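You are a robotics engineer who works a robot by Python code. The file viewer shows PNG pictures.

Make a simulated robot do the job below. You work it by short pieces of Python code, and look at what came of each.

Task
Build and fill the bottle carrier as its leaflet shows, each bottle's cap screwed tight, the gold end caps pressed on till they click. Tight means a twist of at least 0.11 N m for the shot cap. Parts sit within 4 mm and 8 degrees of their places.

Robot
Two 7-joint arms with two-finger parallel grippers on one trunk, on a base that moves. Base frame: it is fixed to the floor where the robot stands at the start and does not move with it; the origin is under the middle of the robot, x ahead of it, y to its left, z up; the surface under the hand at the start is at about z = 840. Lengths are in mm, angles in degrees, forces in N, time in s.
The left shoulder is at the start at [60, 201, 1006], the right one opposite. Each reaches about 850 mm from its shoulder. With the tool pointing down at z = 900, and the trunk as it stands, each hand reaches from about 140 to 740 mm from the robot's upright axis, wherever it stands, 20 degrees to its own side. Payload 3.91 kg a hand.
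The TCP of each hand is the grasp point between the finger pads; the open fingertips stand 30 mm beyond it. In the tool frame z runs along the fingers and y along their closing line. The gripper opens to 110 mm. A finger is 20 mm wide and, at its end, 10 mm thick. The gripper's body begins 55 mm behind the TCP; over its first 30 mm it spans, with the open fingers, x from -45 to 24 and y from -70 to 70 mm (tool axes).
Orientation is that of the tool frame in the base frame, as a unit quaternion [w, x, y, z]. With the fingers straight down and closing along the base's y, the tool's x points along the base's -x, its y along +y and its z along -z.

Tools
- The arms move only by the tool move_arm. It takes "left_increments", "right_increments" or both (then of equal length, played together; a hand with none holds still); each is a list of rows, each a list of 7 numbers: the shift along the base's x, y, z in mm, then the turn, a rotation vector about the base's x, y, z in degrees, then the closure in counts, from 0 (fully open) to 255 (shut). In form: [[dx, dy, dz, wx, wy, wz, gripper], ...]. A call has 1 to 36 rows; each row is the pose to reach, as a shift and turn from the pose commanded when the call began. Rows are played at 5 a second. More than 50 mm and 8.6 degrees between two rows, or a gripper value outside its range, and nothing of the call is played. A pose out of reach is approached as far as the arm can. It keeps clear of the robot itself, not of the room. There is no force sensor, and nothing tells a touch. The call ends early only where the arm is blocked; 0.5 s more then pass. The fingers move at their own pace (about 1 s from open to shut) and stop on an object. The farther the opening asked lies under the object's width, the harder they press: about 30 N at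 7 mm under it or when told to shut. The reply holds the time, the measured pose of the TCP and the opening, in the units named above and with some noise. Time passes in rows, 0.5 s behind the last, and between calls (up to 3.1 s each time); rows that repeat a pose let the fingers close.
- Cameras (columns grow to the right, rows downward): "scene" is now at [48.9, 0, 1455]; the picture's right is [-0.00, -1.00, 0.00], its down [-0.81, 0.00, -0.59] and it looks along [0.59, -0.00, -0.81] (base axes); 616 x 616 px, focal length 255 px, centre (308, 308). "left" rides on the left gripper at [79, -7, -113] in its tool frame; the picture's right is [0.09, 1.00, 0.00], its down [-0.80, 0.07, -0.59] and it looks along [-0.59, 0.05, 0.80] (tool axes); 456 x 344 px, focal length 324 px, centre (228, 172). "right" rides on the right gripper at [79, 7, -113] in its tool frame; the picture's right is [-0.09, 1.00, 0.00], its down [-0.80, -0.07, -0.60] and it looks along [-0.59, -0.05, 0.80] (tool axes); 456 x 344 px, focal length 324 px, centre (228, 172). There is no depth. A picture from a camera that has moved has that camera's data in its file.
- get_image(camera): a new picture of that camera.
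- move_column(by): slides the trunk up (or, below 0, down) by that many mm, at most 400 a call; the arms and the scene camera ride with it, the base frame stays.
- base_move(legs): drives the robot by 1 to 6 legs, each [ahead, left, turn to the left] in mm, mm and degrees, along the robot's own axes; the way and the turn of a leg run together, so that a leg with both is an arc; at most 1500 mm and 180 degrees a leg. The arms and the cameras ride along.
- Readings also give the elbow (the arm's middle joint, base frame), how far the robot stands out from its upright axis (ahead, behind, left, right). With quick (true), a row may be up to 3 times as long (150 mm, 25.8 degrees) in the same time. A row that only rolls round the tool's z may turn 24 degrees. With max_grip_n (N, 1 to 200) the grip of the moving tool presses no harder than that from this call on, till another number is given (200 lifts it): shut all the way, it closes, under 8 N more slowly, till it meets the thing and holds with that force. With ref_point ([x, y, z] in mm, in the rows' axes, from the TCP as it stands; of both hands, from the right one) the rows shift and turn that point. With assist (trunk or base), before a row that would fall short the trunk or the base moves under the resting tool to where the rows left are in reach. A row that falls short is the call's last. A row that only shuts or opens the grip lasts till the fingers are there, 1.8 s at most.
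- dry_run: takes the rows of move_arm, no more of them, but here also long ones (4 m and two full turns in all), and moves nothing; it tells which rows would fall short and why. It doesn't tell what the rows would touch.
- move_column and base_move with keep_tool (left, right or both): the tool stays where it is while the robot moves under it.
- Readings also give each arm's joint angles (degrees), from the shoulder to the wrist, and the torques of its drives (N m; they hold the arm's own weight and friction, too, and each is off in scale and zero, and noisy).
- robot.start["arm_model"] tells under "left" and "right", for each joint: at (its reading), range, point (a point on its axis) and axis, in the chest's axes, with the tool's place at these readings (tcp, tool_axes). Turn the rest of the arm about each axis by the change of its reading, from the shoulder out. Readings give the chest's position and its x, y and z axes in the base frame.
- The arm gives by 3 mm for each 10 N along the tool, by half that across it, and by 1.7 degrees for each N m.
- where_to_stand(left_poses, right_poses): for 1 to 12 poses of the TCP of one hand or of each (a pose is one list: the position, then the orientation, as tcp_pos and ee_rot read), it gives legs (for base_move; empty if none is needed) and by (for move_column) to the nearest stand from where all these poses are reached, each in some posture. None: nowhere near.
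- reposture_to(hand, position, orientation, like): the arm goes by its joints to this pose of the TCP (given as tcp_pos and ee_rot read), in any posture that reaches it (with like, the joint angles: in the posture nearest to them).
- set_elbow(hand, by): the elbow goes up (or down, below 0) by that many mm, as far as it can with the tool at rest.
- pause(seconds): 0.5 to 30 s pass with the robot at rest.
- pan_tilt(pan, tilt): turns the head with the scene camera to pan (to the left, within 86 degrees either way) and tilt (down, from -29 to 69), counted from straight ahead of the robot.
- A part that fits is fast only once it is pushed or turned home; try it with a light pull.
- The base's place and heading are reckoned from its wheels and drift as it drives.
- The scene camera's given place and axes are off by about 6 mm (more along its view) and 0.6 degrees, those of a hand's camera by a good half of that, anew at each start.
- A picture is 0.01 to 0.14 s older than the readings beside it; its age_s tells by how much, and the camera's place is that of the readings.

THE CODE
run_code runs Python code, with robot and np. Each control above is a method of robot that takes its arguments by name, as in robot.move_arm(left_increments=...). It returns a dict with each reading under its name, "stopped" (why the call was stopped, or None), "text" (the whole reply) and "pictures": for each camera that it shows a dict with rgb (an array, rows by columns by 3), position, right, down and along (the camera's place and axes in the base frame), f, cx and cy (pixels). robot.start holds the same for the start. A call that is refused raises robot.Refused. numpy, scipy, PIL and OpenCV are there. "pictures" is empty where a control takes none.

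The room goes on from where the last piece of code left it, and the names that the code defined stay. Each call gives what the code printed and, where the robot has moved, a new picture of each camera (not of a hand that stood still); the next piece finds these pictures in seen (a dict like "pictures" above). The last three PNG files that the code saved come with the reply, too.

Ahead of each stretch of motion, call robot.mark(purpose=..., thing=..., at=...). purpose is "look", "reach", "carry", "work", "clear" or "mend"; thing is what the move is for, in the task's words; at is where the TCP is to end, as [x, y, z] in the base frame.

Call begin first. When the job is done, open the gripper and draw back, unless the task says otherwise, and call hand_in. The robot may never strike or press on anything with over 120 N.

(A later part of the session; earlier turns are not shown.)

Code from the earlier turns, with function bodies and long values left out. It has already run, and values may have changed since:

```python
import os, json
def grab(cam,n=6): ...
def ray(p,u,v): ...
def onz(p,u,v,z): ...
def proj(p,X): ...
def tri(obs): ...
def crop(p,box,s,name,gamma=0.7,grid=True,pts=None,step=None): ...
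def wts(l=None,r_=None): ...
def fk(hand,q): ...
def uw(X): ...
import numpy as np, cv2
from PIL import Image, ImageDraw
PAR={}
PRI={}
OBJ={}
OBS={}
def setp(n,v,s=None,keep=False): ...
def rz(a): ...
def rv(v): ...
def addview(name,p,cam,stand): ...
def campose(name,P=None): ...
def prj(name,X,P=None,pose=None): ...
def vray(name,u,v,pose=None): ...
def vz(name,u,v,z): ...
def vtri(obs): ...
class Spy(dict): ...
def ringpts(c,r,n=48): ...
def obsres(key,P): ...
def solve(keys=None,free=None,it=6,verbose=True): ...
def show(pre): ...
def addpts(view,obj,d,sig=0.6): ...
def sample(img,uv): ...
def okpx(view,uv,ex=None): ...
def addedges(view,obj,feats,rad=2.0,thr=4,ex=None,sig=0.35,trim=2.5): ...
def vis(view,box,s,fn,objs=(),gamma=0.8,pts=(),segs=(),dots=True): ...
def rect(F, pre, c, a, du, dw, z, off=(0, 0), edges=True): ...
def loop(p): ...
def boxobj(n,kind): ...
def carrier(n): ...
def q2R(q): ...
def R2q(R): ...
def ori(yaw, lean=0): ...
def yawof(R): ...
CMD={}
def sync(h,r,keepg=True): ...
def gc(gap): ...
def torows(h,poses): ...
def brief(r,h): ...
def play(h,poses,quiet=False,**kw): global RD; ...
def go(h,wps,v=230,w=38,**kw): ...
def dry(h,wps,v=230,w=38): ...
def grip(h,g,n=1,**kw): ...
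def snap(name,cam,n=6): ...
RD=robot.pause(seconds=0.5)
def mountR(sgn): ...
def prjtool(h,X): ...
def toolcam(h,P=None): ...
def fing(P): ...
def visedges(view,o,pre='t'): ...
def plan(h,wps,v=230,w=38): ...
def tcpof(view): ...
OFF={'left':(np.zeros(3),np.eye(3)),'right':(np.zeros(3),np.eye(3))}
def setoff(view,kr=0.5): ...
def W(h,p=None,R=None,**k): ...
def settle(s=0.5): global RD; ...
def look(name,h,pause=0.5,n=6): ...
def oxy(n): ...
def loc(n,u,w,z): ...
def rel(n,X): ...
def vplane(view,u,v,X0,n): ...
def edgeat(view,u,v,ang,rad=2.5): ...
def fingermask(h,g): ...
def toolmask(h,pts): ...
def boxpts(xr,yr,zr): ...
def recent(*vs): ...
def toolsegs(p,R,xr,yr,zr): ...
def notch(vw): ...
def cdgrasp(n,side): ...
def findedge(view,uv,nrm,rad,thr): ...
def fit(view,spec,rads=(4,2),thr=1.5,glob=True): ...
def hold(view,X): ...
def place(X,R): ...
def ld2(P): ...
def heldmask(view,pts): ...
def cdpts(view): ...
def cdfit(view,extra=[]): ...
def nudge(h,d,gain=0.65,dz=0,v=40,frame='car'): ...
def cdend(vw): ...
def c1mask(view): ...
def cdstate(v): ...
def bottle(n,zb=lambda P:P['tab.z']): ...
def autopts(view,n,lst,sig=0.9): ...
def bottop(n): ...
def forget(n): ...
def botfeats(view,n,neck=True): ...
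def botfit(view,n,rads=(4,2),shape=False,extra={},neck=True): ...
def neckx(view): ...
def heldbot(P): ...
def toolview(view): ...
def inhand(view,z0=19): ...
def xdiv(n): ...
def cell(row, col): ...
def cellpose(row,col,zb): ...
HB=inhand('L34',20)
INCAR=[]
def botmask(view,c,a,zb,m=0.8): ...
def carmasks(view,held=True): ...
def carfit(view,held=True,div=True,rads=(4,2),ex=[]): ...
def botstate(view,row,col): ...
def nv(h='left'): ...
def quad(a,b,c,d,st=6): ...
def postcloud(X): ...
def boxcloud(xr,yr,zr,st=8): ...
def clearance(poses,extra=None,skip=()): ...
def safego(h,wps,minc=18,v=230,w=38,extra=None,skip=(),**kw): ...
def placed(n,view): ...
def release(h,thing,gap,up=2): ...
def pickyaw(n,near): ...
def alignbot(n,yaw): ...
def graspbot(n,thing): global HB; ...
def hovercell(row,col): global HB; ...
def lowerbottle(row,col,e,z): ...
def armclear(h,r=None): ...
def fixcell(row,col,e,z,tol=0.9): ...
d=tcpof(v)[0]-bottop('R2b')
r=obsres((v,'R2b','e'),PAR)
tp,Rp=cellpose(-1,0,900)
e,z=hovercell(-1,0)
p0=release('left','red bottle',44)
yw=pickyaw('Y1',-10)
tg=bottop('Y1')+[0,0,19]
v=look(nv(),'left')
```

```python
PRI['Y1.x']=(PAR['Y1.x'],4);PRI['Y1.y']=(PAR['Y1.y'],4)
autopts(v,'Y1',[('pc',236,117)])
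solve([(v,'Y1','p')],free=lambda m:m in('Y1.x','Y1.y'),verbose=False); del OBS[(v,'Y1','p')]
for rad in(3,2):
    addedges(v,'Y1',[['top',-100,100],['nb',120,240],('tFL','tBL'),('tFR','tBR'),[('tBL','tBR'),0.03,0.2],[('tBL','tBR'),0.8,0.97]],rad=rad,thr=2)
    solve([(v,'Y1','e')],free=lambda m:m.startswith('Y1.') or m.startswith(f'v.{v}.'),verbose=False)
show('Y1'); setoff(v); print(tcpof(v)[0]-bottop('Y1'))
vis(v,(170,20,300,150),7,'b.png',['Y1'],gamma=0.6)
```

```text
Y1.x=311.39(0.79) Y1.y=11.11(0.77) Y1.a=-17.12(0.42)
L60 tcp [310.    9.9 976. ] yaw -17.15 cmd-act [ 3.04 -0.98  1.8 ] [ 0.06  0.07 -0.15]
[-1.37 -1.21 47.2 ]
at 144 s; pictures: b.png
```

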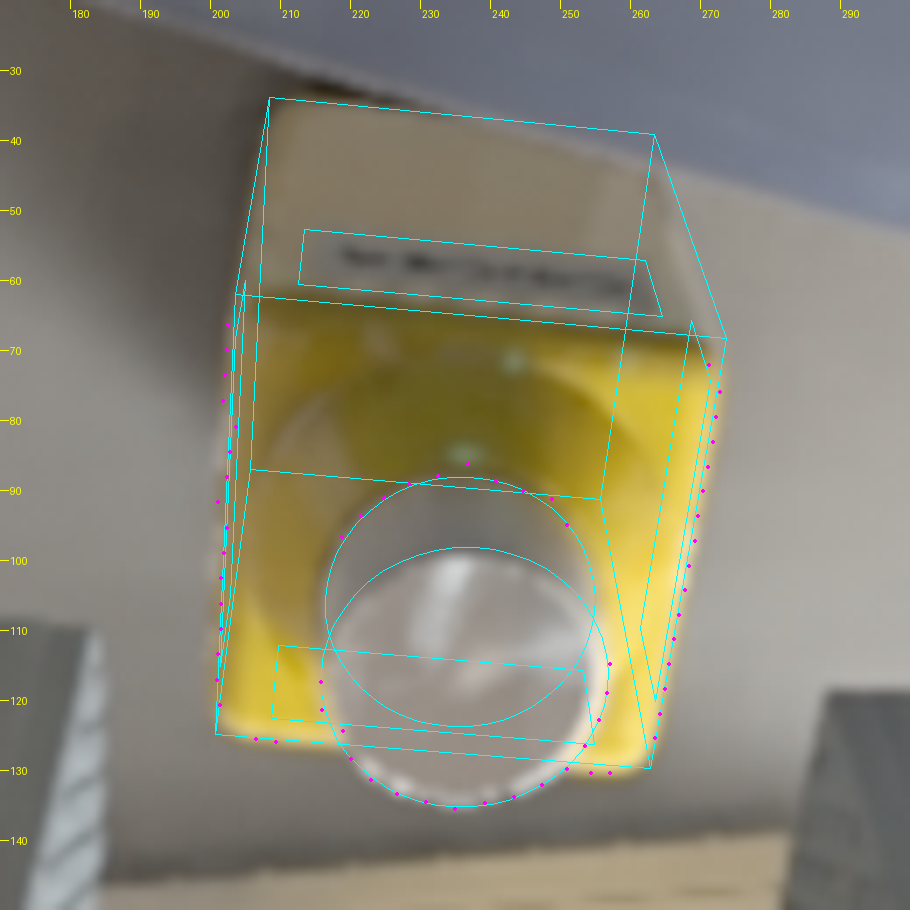

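```python
OFF['left']=(np.array([2.5,-0.6,0.6]),OFF['left'][1])
p0=graspbot('Y1','yellow bottle')
if abs(PAR['H.a'])>1.5 or abs(HB[0])>2.5: HB=np.array([0,0,109.5]);PAR['H.a']=0
OFF['left']=(np.array([1.5,0.2,-0.3]),rv([0,0,0]))
tp,Rp=cellpose(-1,1,900)
BOTC=boxcloud((-21,21),(-21,21),(42,110))
robot.mark(purpose="carry",thing="yellow bottle",at=cellpose(-1,1,852)[0].tolist())
safego('left',[dict(p=p0+[10,-2,35],v=120),dict(p=p0+[25,10,80]),dict(p=[400,110,1060]),dict(p=[480,155,1065]),dict(p=[640,150,1062],R=OFF['left'][1]@Rp),W('left',tp+[0,20,48]),W('left',tp+[0,0,35],v=120),W('left',tp+[0,0,10],v=80),W('left',tp,v=25)],extra=BOTC)
e,z=hovercell(-1,1)
```

```text
t=146.3 left p=[310.1, 11.3, 949.4] err=[-3.8, 0.8, 1.0] rerr=[0.1, -0.1, 0.2] gap=21.9 elbow=[284.8, 109.4, 1446.8]
   q=[-62.2, 35.1, -23.4, 141.4, -5.7, 19.3, 60.3] tq=[-2.41, -9.26, 0.04, -2.64, -0.05, 0.11, -0.01] stopped=None
in hand 46 1.14 {'x': np.float64(-2.25), 'y': np.float64(0.53), 'z': np.float64(20.83), 'a': np.float64(-0.7), 't': np.float64(0.28)} bottom [ -1.81   0.53 110.57]
clearance {'leaf': (35, 18), 'wall': (146, 16), 'sill': (113, 18), 'p1': (128, 7), 'p2': (206, 7)}
t=150.4 left p=[681.0, 71.1, 1012.2] err=[-2.0, 0.9, 1.9] rerr=[0.2, -0.1, 0.0] gap=21.9 elbow=[427.0, 119.6, 1396.0]
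   q=[-21.7, 41.7, -45.8, 87.9, 10.8, 55.2, 2.7] tq=[-5.03, -16.85, -0.88, -6.99, -0.02, 0.04, 0.0] stopped=None
in hand 50 0.21 {'x': np.float64(-1.23), 'y': np.float64(0.5), 'z': np.float64(20.03), 'a': np.float64(-1.13), 't': np.float64(-0.16)} bottom [ -1.47   0.5  109.77]
L62 car 61 0.14 view adj [-0.04 -0.06 -0.02 -0.53  0.38 -0.1 ]
L62 tcp [ 680.2   69.3 1011.4] yaw -7.83 cmd-act [ 2.77  0.9  -1.08] [-0.28  0.11 -0.01]
bottom [-27.94  51.45 901.59] cell [-26.59  51.83] yaw err -0.43
at 151 s; pictures: scene, left, h.png, a.png
```

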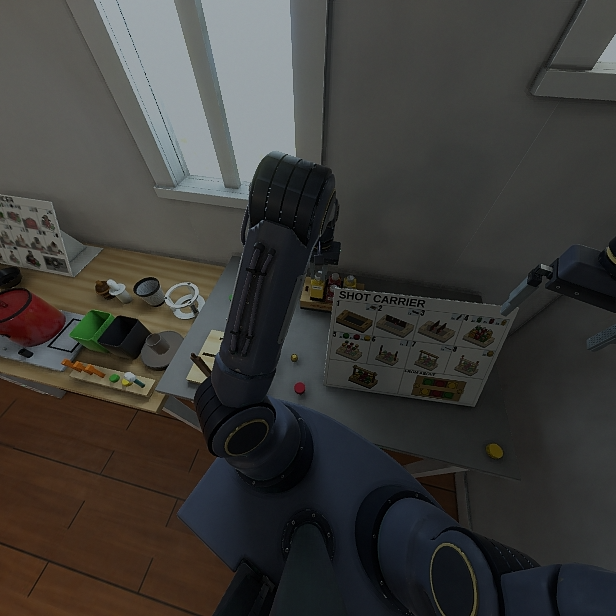

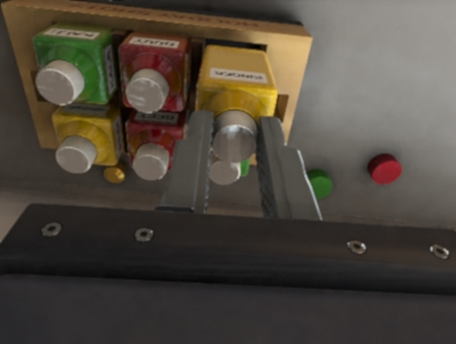

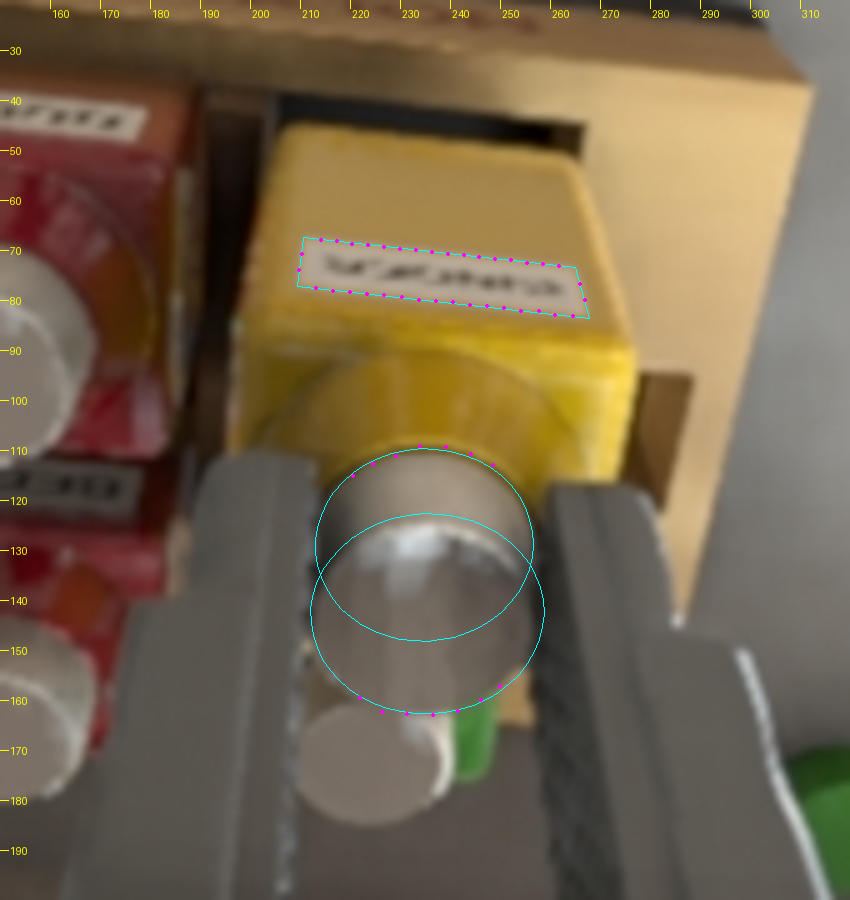

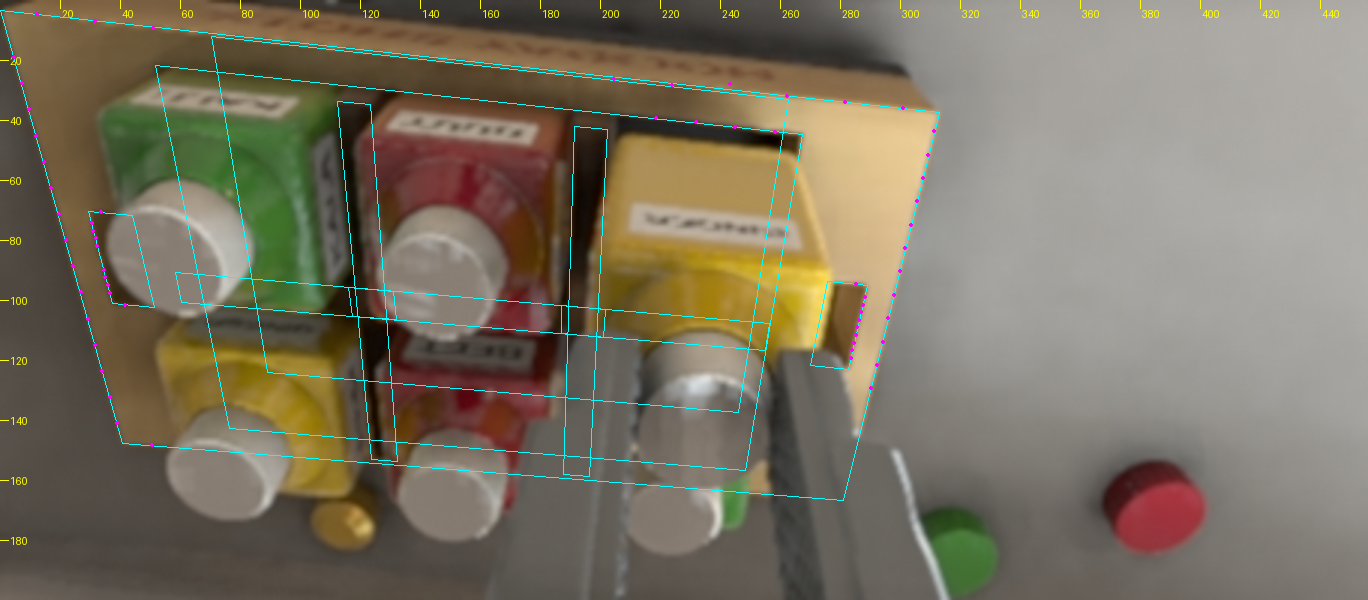

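```python
v=lowerbottle(-1,1,e,z); placed('Y1',v)
setp('cap.r',15,2);setp('cap.h',14,3)
def capobj(n,kind='cap',zb=lambda P:P['tab.z']):
    def f(P):
        c=np.array([P[n+'.x'],P[n+'.y'],zb(P)]); r=P[kind+'.r']
        F={'top':(c+[0,0,P[kind+'.h']],r),'bot':(c,r),'pc':c+[0,0,P[kind+'.h']],'_e':['top','bot']}
        if kind=='gold': F['top']=(F['pc'],P['gold.rt']); F['mid']=(c+[0,0,P['gold.hm']],r); F['_e'].append('mid')
        return F
    OBJ[n]=f
CAPS={'cGf':[('L25',378,204),('L34',383,146),('L39',334,143),('L16',434,203),('L57',367,188)],'cRf':[('L39',409,123),('L62',386,171),('L57',436,172),('L31',280,188)],
      'cG':[('L2',252.3,132.3),('L1',280,172),('L0',289,211.5)],'cR':[('L4',82.5,92),('L60',376,118),('S2',289.5,389)],'cY2':[('R2',153.7,90.5),('L3',86,121)],'cY1':[('S0',465,390.5),('S3',494.5,450.5),('S1',443,405.5)]}
for n,o in CAPS.items():
    X=np.mean([vz(a,b,c,853.) for a,b,c in o],0); setp(n+'.x',X[0],10);setp(n+'.y',X[1],10); capobj(n); print(n,X,[ (vz(a,b,c,853.)-X)[:2].round(1).tolist() for a,b,c in o])
for rad in(4,2):
    for n in('cGf','cRf','cG','cR'):
        for a,b,c in CAPS[n]:
            if a[0]=='L': addedges(a,n,[['top',-100,100],['top',130,230],['bot',120,240]],rad=rad,thr=2)
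    solve([k for k in OBS if k[1] in CAPS],free=lambda m:m.split('.')[0] in list(CAPS)+['cap'],verbose=False)
for n in list(CAPS)+['cap']: show(n+'.')
ims=[vis(a,(b-35,c-40,b+35,c+30),8,'t.png',[n]) for n,(a,b,c) in(('cGf',CAPS['cGf'][0]),('cRf',CAPS['cRf'][0]),('cR',CAPS['cR'][1]),('cG',CAPS['cG'][0]))]
o=Image.new('RGB',(1120,1120))
for i,im in enumerate(ims): o.paste(im,((i%2)*560,(i//2)*560))
o.save('a.png'); os.remove('t.png')
```

```text
L63 car 42 0.21 view adj [-0.08  0.03  0.04  0.55  0.69 -0.13]
L63 tcp [681.4  70.7 990.1] yaw -7.87 cmd-act [ 2.49 -0.35 -1.47] [-0.3   0.1   0.03]
bottom [-26.94  53.03 880.38] cell [-26.59  51.83] yaw err -0.47
t=153.4 left p=[683.1, 71.7, 963.3] err=[-0.9, 2.0, 4.5] rerr=[0.3, -0.3, 0.3] gap=21.9 elbow=[447.6, 106.9, 1375.0]
   q=[-17.4, 46.5, -42.7, 89.1, 12.9, 48.7, 1.1] tq=[-5.25, -13.45, 0.06, -4.96, 0.23, -0.04, 0.06] stopped=None
L64 car 25 0.2 view adj [ 0.04  0.02  0.04  0.12 -0.42  0.18]
L64 tcp [682.   70.4 962.6] yaw -7.8 cmd-act [ 1.99 -0.73 -3.85] [-0.49  0.11 -0.03]
bottom [-26.36  53.24 852.88] cell [-26.59  51.83] yaw err -0.4
cGf [826.5  158.41 853.  ] [[1.6, -0.4], [-1.0, -0.4], [-0.8, 0.5], [1.8, 0.7], [-1.6, -0.3]]
cRf [808.73 227.22 853.  ] [[-0.5, -0.3], [-0.6, 0.6], [-0.9, -0.7], [2.0, 0.4]]
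cG [695.82 368.8  853.  ] [[-0.0, 0.4], [0.8, 0.1], [-0.8, -0.4]]
cR [375.26 118.5  853.  ] [[2.4, 2.1], [-1.5, -2.1], [-0.9, -0.1]]
cY2 [ 606.61 -243.5   853.  ] [[3.8, 3.1], [-3.8, -3.1]]
cY1 [ 230.39 -374.61  853.  ] [[0.7, 0.3], [-1.4, 1.0], [0.7, -1.3]]
cGf.x=827.71(0.10) cGf.y=158.68(0.09)
cRf.x=810.55(0.11) cRf.y=229.17(0.11)
cG.x=696.90(0.20) cG.y=369.84(0.24)
cR.x=375.18(0.15) cR.y=117.89(0.13)
cY2.x=606.61(0.00) cY2.y=-243.50(0.00)
cY1.x=230.39(0.00) cY1.y=-374.61(0.00)
cap.r=15.21(0.05) cap.h=14.28(0.12)
at 153 s; pictures: scene, left, a.png
```

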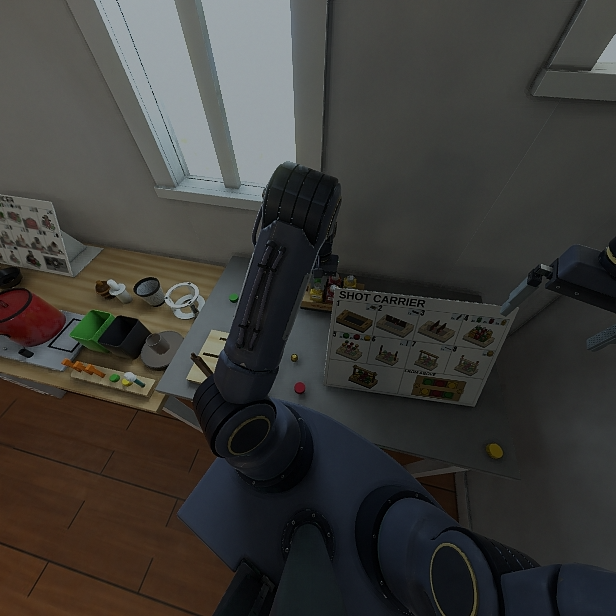

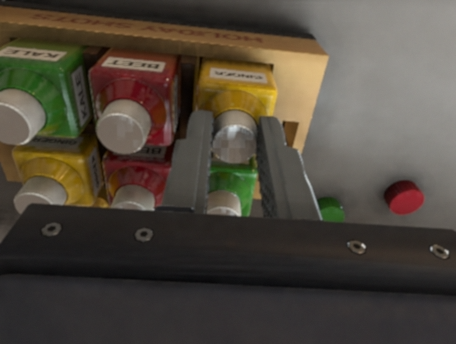

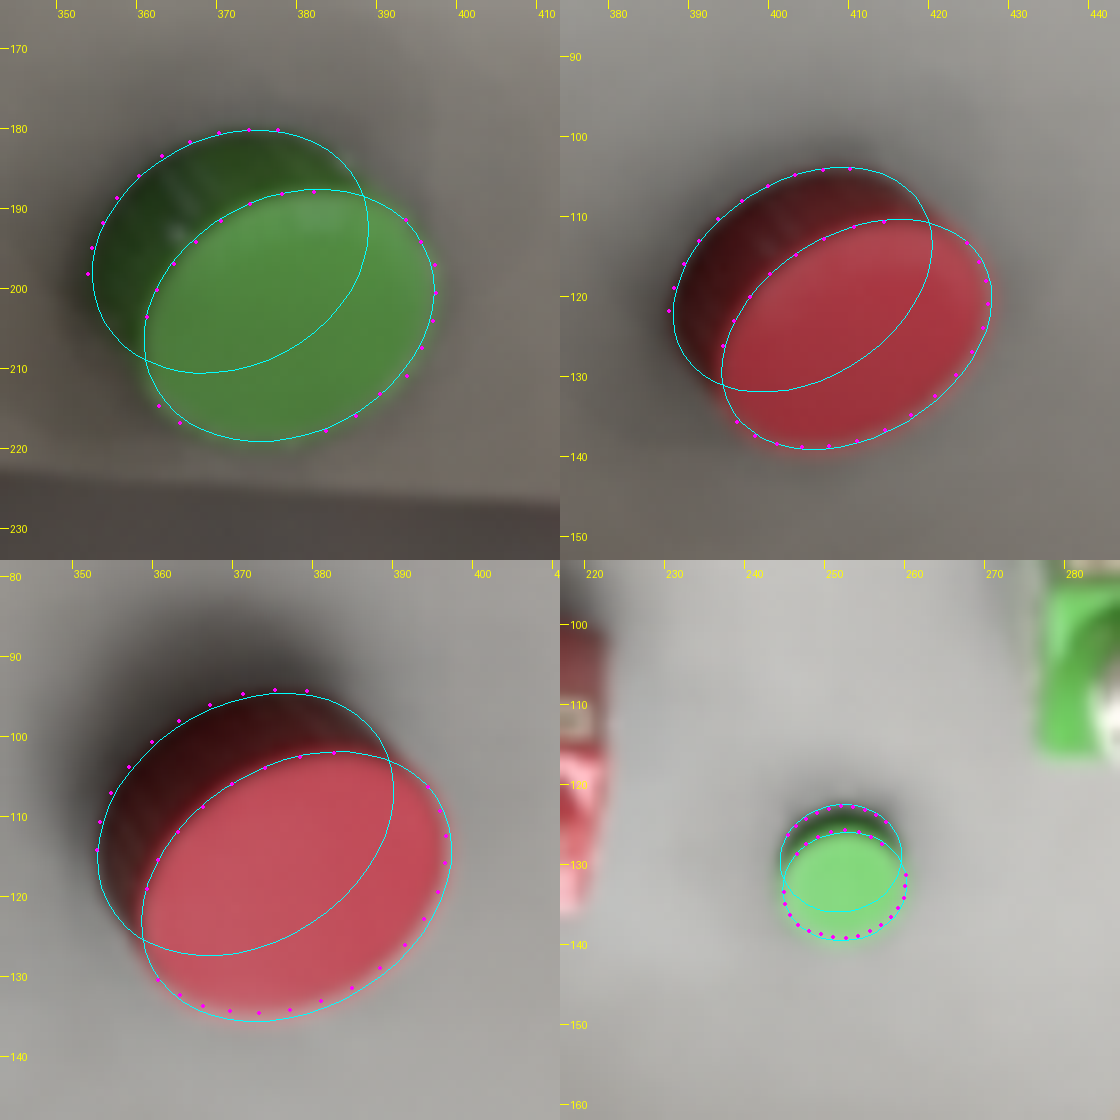

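```python
for n in('cG','cGf','cRf','cR'):
    PRI[n+'.x']=(PAR[n+'.x'],1.5);PRI[n+'.y']=(PAR[n+'.y'],1.5)
def capfit(view,n,rads=(4,2),ft=None):
    forget(n)
    for rad in rads:
        addedges(view,n,ft or [['top',-100,100],['top',130,230],['bot',120,240]],rad=rad,thr=2)
        solve([(view,n,'e')],free=lambda m:m.startswith(f'v.{view}.') or m.startswith(n+'.'),it=5,verbose=False)
    r=obsres((view,n,'e'),PAR); print(view,n,len(r),np.median(np.abs(r)).round(2),oxy(n)); setoff(view); print('tcp-cap',tcpof(view)[0]-loc0(n)); return len(r),np.median(np.abs(r))
def loc0(n): return np.append(oxy(n),PAR['tab.z'])
p0=release('left','yellow bottle',44)
tg=loc0('cG')+[0,0,33]
OFF['left']=(np.array([1.8,0,0.0]),rv([0,0,0]))
robot.mark(purpose="reach",thing="green cap",at=tg.tolist())
safego('left',[dict(p=p0+[0,0,35],v=150),dict(p=p0+[5,45,45],g=gc(56),R=ori(5)),W('left',tg+[0,-10,85],ori(70)),W('left',tg+[0,0,28],ori(75),v=90)])
v=look(nv(),'left'); capfit(v,'cG')
vis(v,(150,20,330,200),5,'a.png',['cG'],gamma=0.9)
```

```text
clearance {'leaf': (35, 0), 'wall': (134, 4), 'sill': (96, 4), 'p1': (234, 8), 'p2': (222, 14)}
t=158.1 left p=[696.7, 372.7, 903.3] err=[-2.0, 2.9, 3.2] rerr=[0.1, 0.2, -0.1] gap=55.6 elbow=[523.8, 209.7, 1314.8]
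   q=[15.5, 49.3, -55.4, 84.9, 36.2, 48.8, 31.3] tq=[-3.84, -19.64, -2.41, -5.39, -0.02, 0.1, -0.05] stopped=None
L65 cG 34 0.35 [696.71 370.52]
L65 tcp [695.8 371.7 901.8] yaw 74.84 cmd-act [ 2.91 -1.86 -1.68] [-0.19 -0.19  0.16]
tcp-cap [-0.91  1.18 62.68]
at 159 s; pictures: scene, left, a.png
```

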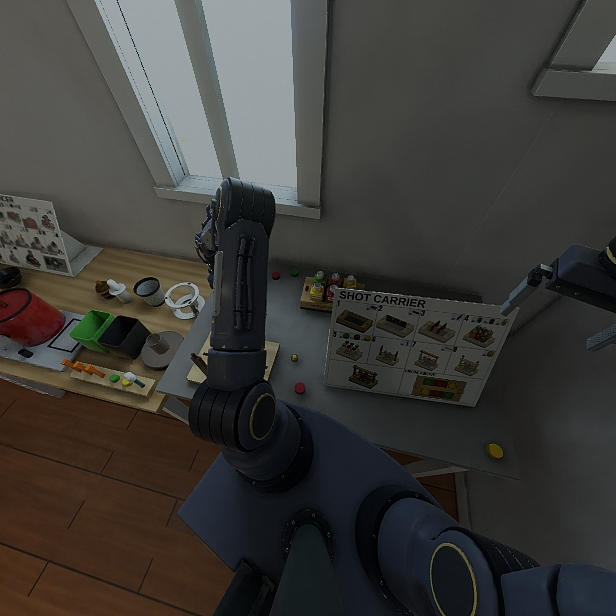

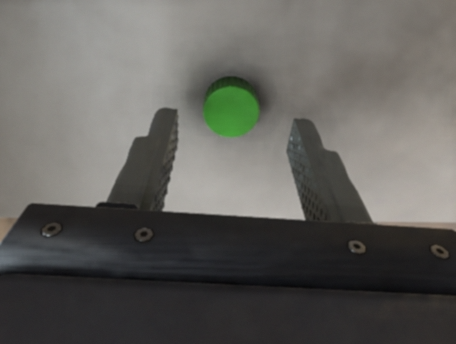

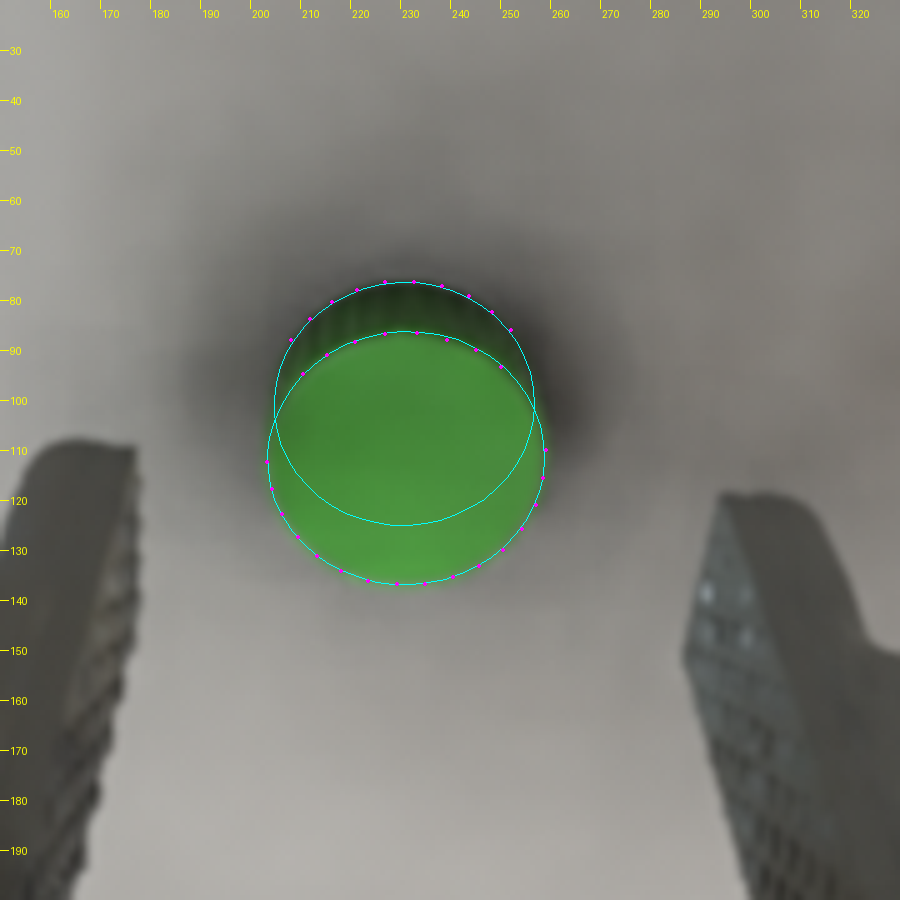

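```python
setp('K.x',0,4);setp('K.y',0,0.5);setp('K.z',18,1.5);setp('K.t',0,0.01)
def heldcap(P):
    o=np.array([P['K.x'],P['K.y'],P['K.z']]); r=P['cap.r']
    return {'top':(o,r),'bot':(o+[0,0,P['cap.h']],r),'_e':['top','bot']}
OBJ['K']=heldcap
def incap(view,z0):
    n=toolview(view); PRI['K.z']=(z0,0.7)
    for k,v in dict(x=0,y=0,z=z0).items(): PAR['K.'+k]=v
    for rad in(5,2):
        addedges(n,'K',[['top',-55,55],['top',130,230],['bot',135,225]],rad=rad,thr=1.5)
        solve([(n,'K','e')],free=lambda m:m.startswith('K.'),it=5,verbose=False)
    r=obsres((n,'K','e'),PAR); o=np.array([PAR['K.'+k] for k in 'xyz']); print('cap in hand',len(r),np.median(np.abs(r)).round(2),o)
    vis(n,(170,70,300,200),5,'h.png',['K'],gamma=0.8); del OBS[(n,'K','e')]
    return o
OFF['left']=(np.array([2.0,-0.6,-0.7]),rv([0,0,0]))
tg=loc0('cG')+[0,0,33]
go('left',[W('left',tg,v=50)],quiet=True)
r=grip('left',255,max_grip_n=10)
v=look(nv(),'left',pause=0); HK=incap(v,tcpof(v)[0][2]-PAR['tab.z']-PAR['cap.h']); print(tcpof(v)[0])
assert 27<r['left_finger_gap']<32
def neck(n): return OBJ[n](PAR)['pc']
def cappose(n,gap,yaw):
    R=ori(yaw); return neck(n)+[0,0,gap+PAR['cap.h']]-R@HK,R
p0=CMD['left']['p'].copy()
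OFF['left']=(np.array([1.8,0.0,-0.3]),rv([0,0,0]))
tp,Rp=cappose('G2',8,140)
robot.mark(purpose="carry",thing="green cap",at=cappose('G2',-10,140)[0].tolist())
safego('left',[dict(p=p0+[0,0,60],v=170,R=ori(80)),dict(p=p0+[-5,-90,140],R=ori(100)),W('left',tp+[0,40,35],ori(135)),W('left',tp+[0,0,20],Rp,v=120),W('left',tp,v=40)])
v=look(nv(),'left'); HK=incap(v,HK[2])
vis(v,(0,0,456,230),3,'a.png',['car']+INCAR,dots=False)
```

```text
t=163.1 left p=[698.6, 371.9, 872.7] err=[-0.1, 2.0, 1.3] rerr=[0.0, 0.2, 0.2] gap=30.5 elbow=[535.5, 215.0, 1295.8]
   q=[18.1, 52.4, -52.6, 84.1, 38.2, 45.9, 30.7] tq=[-4.45, -20.24, -2.56, -4.3, -0.04, 0.06, 0.02] stopped=None
cap in hand 24 0.65 [ 1.15  0.05 18.3 ]
[698.02 370.74 871.94]
clearance {'leaf': (48, 10), 'wall': (82, 15), 'sill': (89, 8), 'p1': (239, 6), 'p2': (223, 0)}
t=167.4 left p=[667.6, -29.9, 984.8] err=[-0.8, 2.3, 2.1] rerr=[0.1, 0.2, 0.0] gap=30.5 elbow=[377.3, -38.3, 1308.3]
   q=[-39.3, 69.8, -75.1, 81.5, 50.4, 67.8, 138.3] tq=[-5.2, -19.95, -4.01, -4.89, -0.03, 0.09, 0.01] stopped=None
cap in hand 24 0.48 [ 1.17 -0.06 18.38]
at 168 s; pictures: scene, left, h.png, a.png
```

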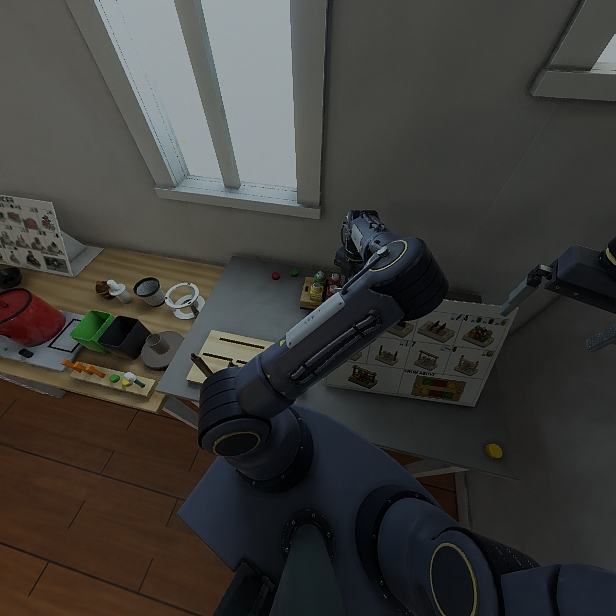

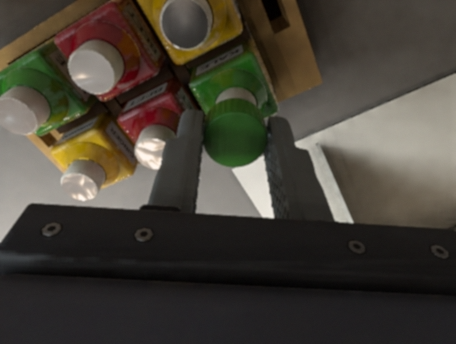

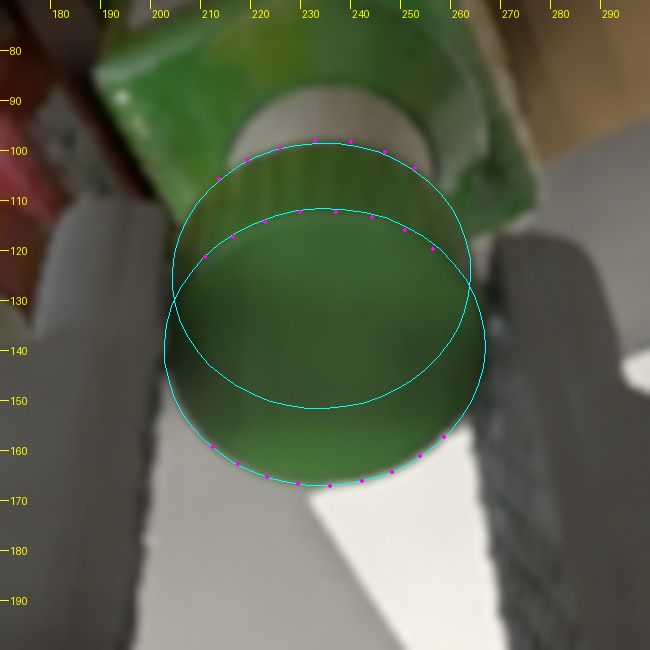

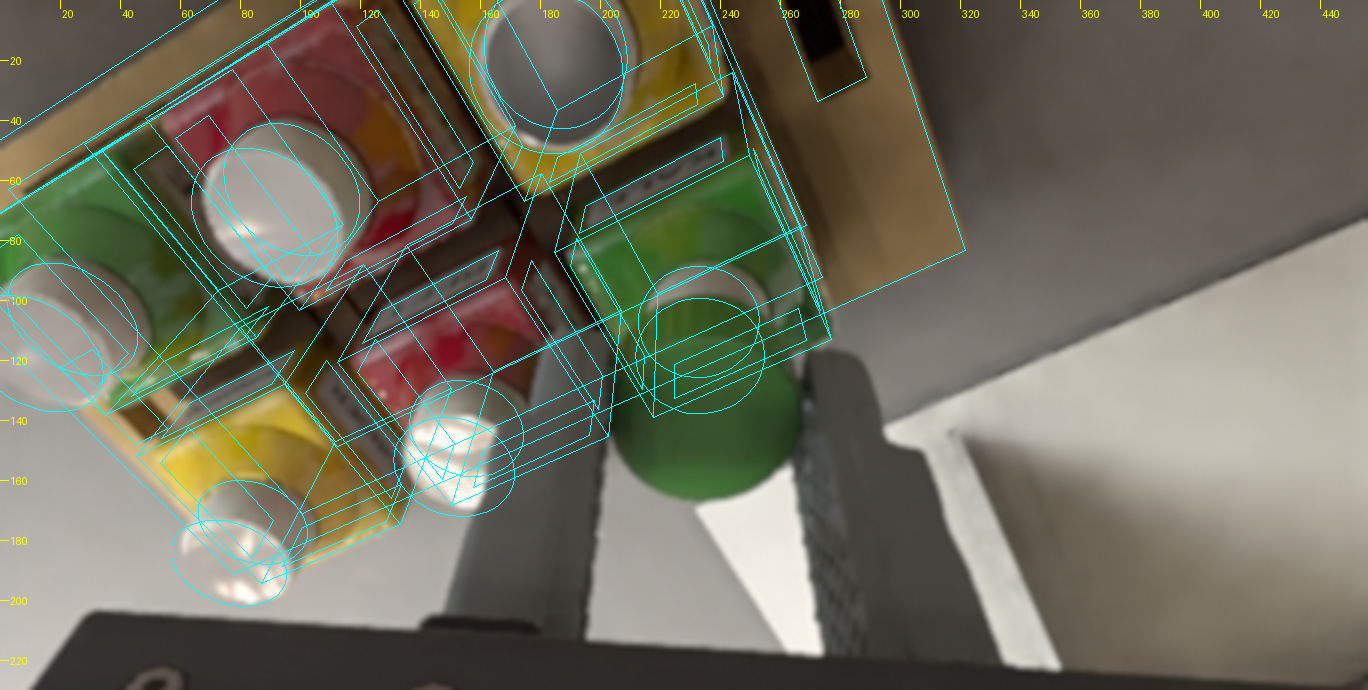

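```python
CAPPED={}
for n in INCAR:
    PRI[n+'.x']=(PAR[n+'.x'],0.7);PRI[n+'.y']=(PAR[n+'.y'],0.7)
setp('car.zb',852.4,0.7)
for n in INCAR: bottle(n,lambda P:P['car.zb'])
def capmask(view,top):
    return heldmask(view,np.vstack([ringpts(top,16,16),ringpts(top-[0,0,14.5],16,16)]))
def neckfit(view,target=None,heldcap=True,rads=(4.5,2),ex=[]):
    t=campose(view)[1]
    for rad in rads:
        p,R=tcpof(view); base=list(ex)
        if heldcap: base.append(heldmask(view,np.vstack([ringpts([0,0,z],16,16)+HK for z in(0,14.5)])@R.T+p))
        bm={n:botmask(view,oxy(n),PAR[n+'.a'],PAR['car.zb'],2.5 if n in CAPPED else 1)+([capmask(view,neck(n)+[0,0,2.5])] if n in CAPPED else []) for n in INCAR}
        addedges(view,'car',loop('o')+loop('l')+loop('r'),rad=rad,thr=1.5,ex=base+sum(bm.values(),[]))
        for n in INCAR:
            if n in CAPPED: continue
            dn=np.linalg.norm(oxy(n)-t[:2]); M=base+sum([bm[m][1:] for m in INCAR if np.linalg.norm(oxy(m)-t[:2])<dn-5],[])
            addedges(view,n,[['top',-90,90],['nb',105,255]],rad=rad,thr=2.5,ex=M)
        solve([k for k in OBS if k[0]==view],free=lambda m:m.startswith(f'v.{view}.') or (rad<3 and m.split('.')[0] in INCAR and m[-1] in'xy') or (rad<3 and m=='car.zb'),it=5,verbose=False)
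    print(view,{k[1]:(len(obsres(k,PAR)),round(float(np.median(np.abs(obsres(k,PAR)))),2)) for k in OBS if k[0]==view and len(OBS[k])},'zb',round(PAR['car.zb'],2)); setoff(view)
    if target:
        p,R=tcpof(view); d=p+R@HK-neck(target); d[2]-=PAR['cap.h']; print('cap bottom - neck top',d); return d
def visn(view,fn,box=(0,0,456,230),s=3):
    segs=[ringpts(*OBJ[n](PAR)[k]) for n in INCAR for k in('top','nb') if n not in CAPPED]
    F=OBJ['car'](PAR); segs+=[[F[a],F[b]] for a,b in loop('o')+loop('l')+loop('r')]
    im=vis(view,box,s,fn,segs=segs); d=ImageDraw.Draw(im)
    for k in OBS:
        if k[0]==view:
            for ft,uv,_ in OBS[k]:
                for x,y in (np.reshape(uv,(-1,2))-box[:2])*s: d.ellipse([x-1.5,y-1.5,x+1.5,y+1.5],fill=(255,0,255))
    im.save(fn)
d=neckfit(v,'G2'); visn(v,'a.png',(0,0,340,215),4)
for n in INCAR: print(n,rel('car',neck(n)))
```

```text
L67 {'car': (42, 0.25), 'R1b': (27, 0.36), 'G1': (20, 0.15), 'Y2': (19, 0.68), 'G2': (11, 0.12), 'R2b': (16, 0.28), 'Y1': (24, 0.28)} zb 852.34
L67 tcp [667.3 -31.6 983.6] yaw -220.08 cmd-act [ 1.09 -0.62 -0.94] [-0.14 -0.25  0.08]
cap bottom - neck top [0.38 1.4  8.84]
R1b [ 26.61  -1.21 942.08]
G1 [ 25.69  50.75 942.08]
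Y2 [ 25.06 -52.67 942.08]
G2 [-26.61 -53.23 942.08]
R2b [-26.39  -1.43 942.08]
Y1 [-26.03  53.62 942.08]
at 168 s; pictures: a.png
```

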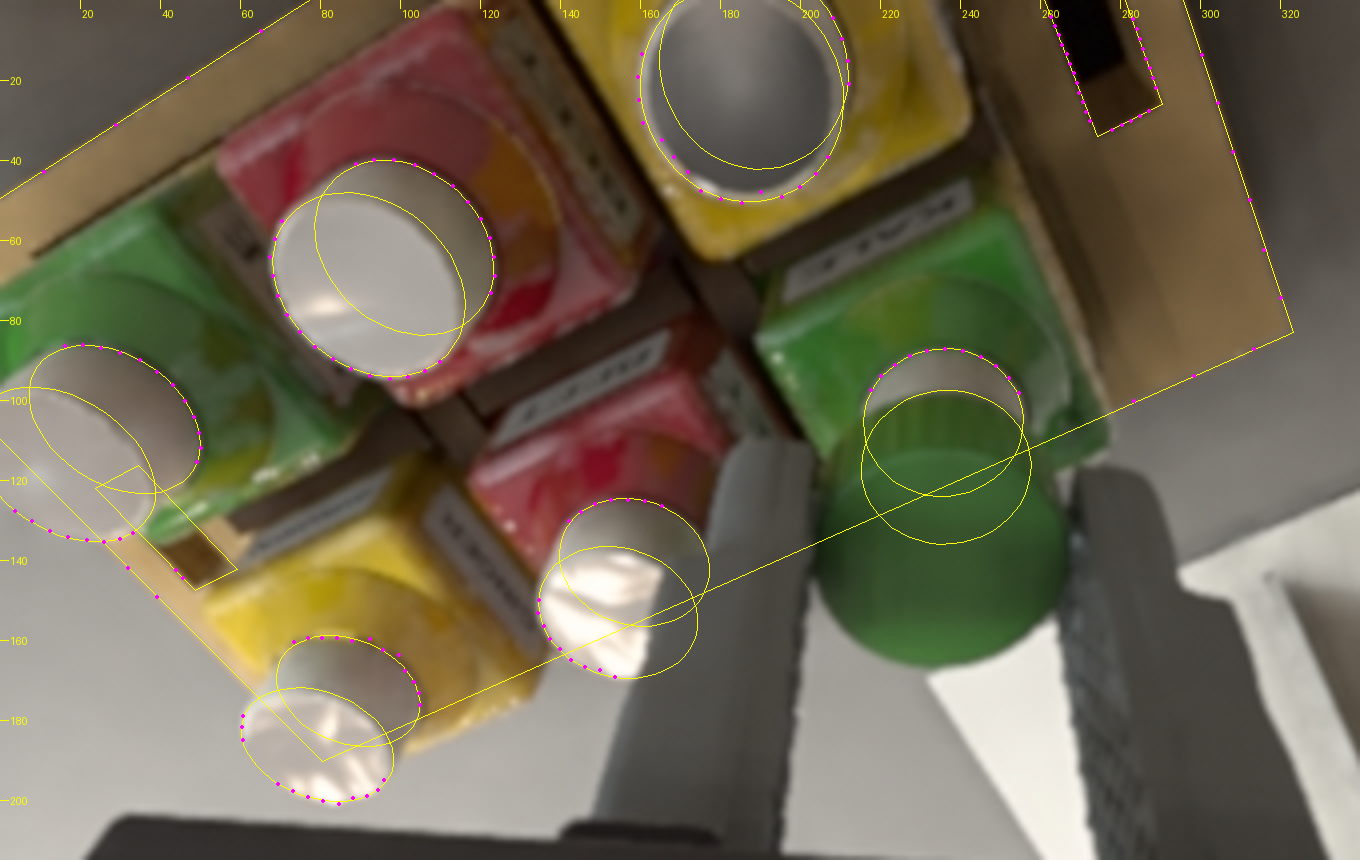

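```python
def nud(h,d,dz,gain=0.6,v=20):
    d=np.array([d[0]*gain,d[1]*gain,0]); p=CMD[h]['p']
    return [dict(p=p+d+[0,0,dz*0.25],v=v),dict(p=p+d+[0,0,dz],v=v)]
go('left',nud('left',-d,-d[2]+1.5))
v=look(nv(),'left'); d=neckfit(v,'G2',rads=(3,2))
if np.abs(d[:2]).max()<1.0:
    go('left',nud('left',-d,-d[2]-7,gain=0.4,v=15))
    v=look(nv(),'left'); HK2=incap(v,HK[2]); d=neckfit(v,'G2',rads=(3,2)); print(brief(RD,'left'))
```

```text
t=169.1 left p=[665.0, -30.9, 975.2] err=[-3.1, 2.1, -0.1] rerr=[0.1, 0.2, 0.0] gap=30.5 elbow=[381.3, -39.0, 1304.4]
   q=[-39.0, 70.4, -74.3, 81.9, 50.9, 66.7, 138.1] tq=[-4.95, -19.18, -3.84, -5.05, -0.03, 0.09, -0.02] stopped=None
L68 {'car': (46, 0.28), 'R1b': (27, 0.33), 'G1': (17, 0.21), 'Y2': (19, 0.44), 'G2': (5, 0.14), 'R2b': (16, 0.21), 'Y1': (16, 0.6)} zb 852.72
L68 tcp [666.4 -31.9 975. ] yaw -220.0 cmd-act [ 1.68 -1.09  0.31] [-0.03 -0.14 -0.  ]
cap bottom - neck top [-0.28  0.9  -0.13]
t=170.8 left p=[666.6, -31.2, 970.1] err=[-1.6, 2.2, 1.7] rerr=[0.1, 0.2, 0.0] gap=30.5 elbow=[381.3, -40.6, 1303.6]
   q=[-38.5, 70.9, -73.8, 81.8, 51.2, 66.1, 138.0] tq=[-5.31, -19.6, -3.58, -4.02, 0.03, 0.09, -0.04] stopped=None
cap in hand 24 0.43 [ 1.05 -0.05 18.47]
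L69 {'car': (47, 0.22), 'R1b': (27, 0.33), 'G1': (15, 0.28), 'Y2': (21, 0.73), 'R2b': (16, 0.29), 'Y1': (14, 0.46)} zb 852.96
L69 tcp [667.1 -32.5 969.4] yaw -219.99 cmd-act [ 1.18 -0.91 -0.96] [ 0.06 -0.15 -0.01]
cap bottom - neck top [ 0.33  0.33 -5.97]
t=171.3 left p=[666.6, -31.2, 970.1] err=[-1.6, 2.2, 1.7] rerr=[-0.1, 0.1, 0.0] gap=30.5 elbow=[381.3, -40.6, 1303.6]
   q=[-38.6, 70.9, -73.8, 81.8, 51.2, 66.1, 138.0] tq=[-5.11, -18.89, -3.56, -4.29, -0.01, 0.13, -0.01] stopped=None
at 171 s; pictures: scene, left, h.png
```

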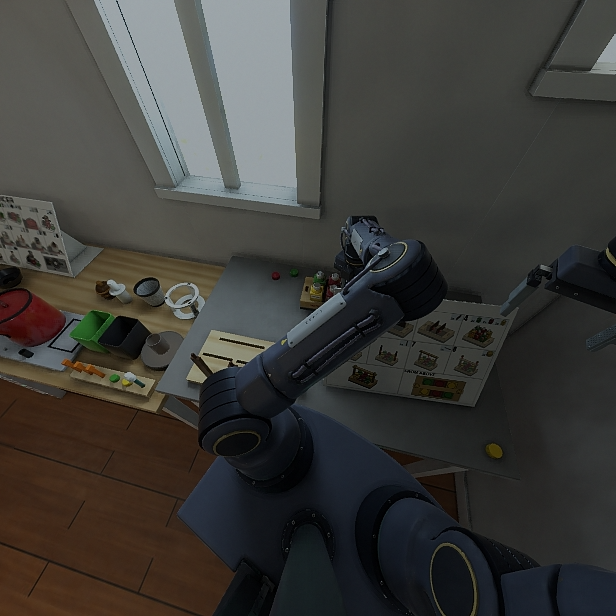

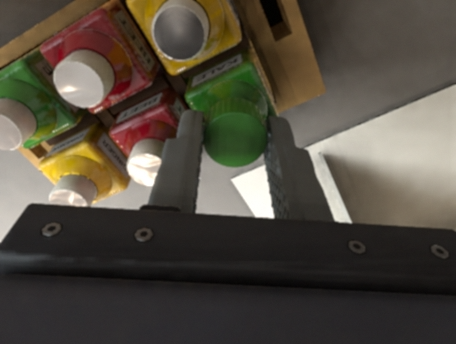

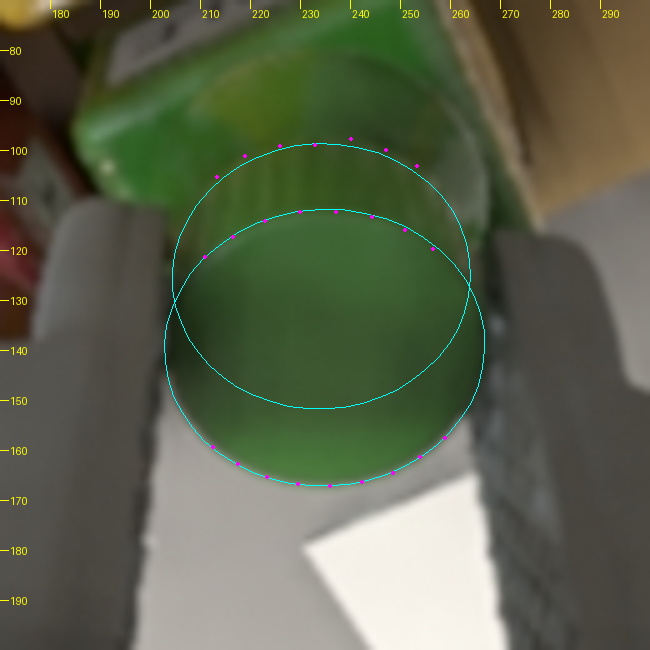

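```python
go('left',[dict(p=CMD['left']['p']+[0,0,-3],v=15)])
v=look(nv(),'left',pause=0); HK2=incap(v,HK[2]); d=neckfit(v,'G2',rads=(3,2))
```

```text
t=172.0 left p=[666.7, -31.5, 970.0] err=[-1.5, 1.9, 4.6] rerr=[0.1, 0.2, 0.0] gap=30.5 elbow=[379.6, -38.7, 1305.0]
   q=[-38.5, 71.1, -73.8, 81.5, 51.2, 66.1, 138.2] tq=[-5.0, -15.23, -1.86, -3.21, 0.33, -0.03, 0.01] stopped=None
cap in hand 24 0.46 [ 1.13 -0.05 18.34]
L70 {'car': (49, 0.24), 'R1b': (27, 0.35), 'G1': (15, 0.28), 'Y2': (21, 1.1), 'R2b': (16, 0.32), 'Y1': (14, 0.56)} zb 852.63
L70 tcp [667.2 -32.7 969.4] yaw -220.03 cmd-act [ 1.02 -0.69 -3.98] [ 0.02 -0.1   0.03]
cap bottom - neck top [ 0.51  0.13 -5.62]
at 172 s; pictures: scene, h.png
```

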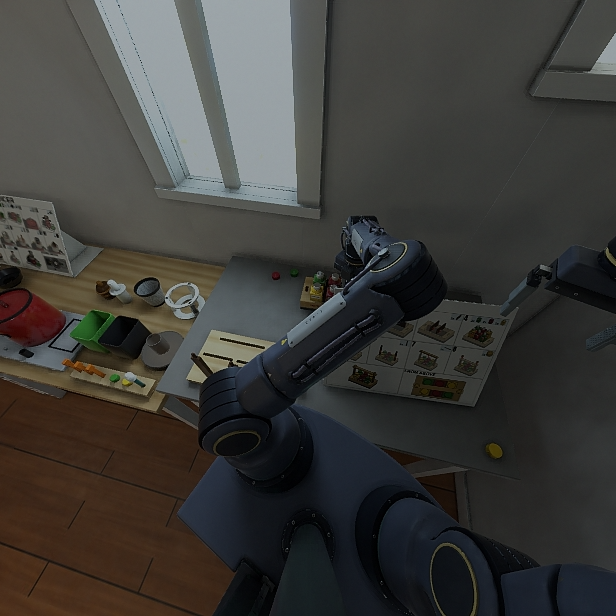

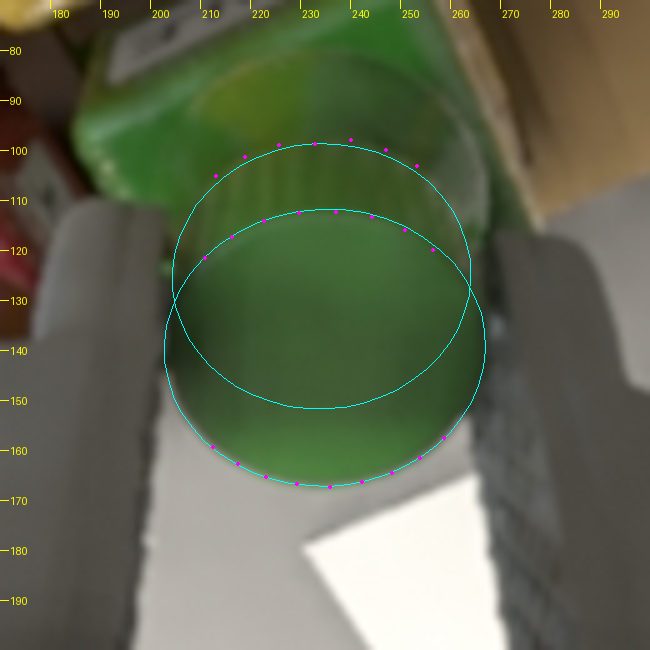

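```python
def screwrows(h,ang,dz=0,step=14,off=None):
    c=CMD[h]; off=HK*[1,1,0] if off is None else off; C=c['p']+c['R']@off; n=int(np.ceil(abs(ang)/step)); out=[]
    for i in range(1,n+1):
        R=rz(-ang*i/n)@c['R']; out.append((C-R@off+[0,0,dz*i/n],R,c['g']))
    return out
robot.mark(purpose="work",thing="green cap",at=(neck('G2')+[0,0,22]).tolist())
rows=screwrows('left',120)
print(clearance(rows))
try: r=play('left',rows)
except robot.Refused as ex:
    print('refused',ex); r=play('left',screwrows('left',120,step=8.4))
v=look(nv(),'left',pause=0); HK2=incap(v,HK[2]); d=neckfit(v,'G2',rads=(4,2)); visn(v,'a.png')
```

```text
clearance {'leaf': (24, 8), 'wall': (91, 0), 'sill': (123, 3), 'p1': (341, 4), 'p2': (408, 5)}
24
t=174.2 left p=[669.4, -31.5, 968.5] err=[-0.8, 2.1, 3.1] rerr=[0.0, -0.2, 0.3] gap=30.5 elbow=[413.5, 25.4, 1347.0]
   q=[-30.7, 57.7, -51.3, 81.4, 25.9, 55.4, 33.2] tq=[-4.54, -16.46, -0.88, -4.43, 0.06, -0.04, -0.02] stopped=None
cap in hand 20 0.71 [ 0.43  0.54 18.18]
L71 {'car': (68, 0.43), 'R1b': (8, 0.43), 'Y2': (4, 0.55), 'R2b': (9, 0.18), 'Y1': (14, 0.8)} zb 852.75
L71 tcp [668.1 -33.2 968. ] yaw 20.25 cmd-act [ 2.16 -0.42 -2.54] [ 0.05  0.25 -0.25]
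cap bottom - neck top [-0.52 -0.16 -7.18]
at 174 s; pictures: scene, left, h.png, a.png
```

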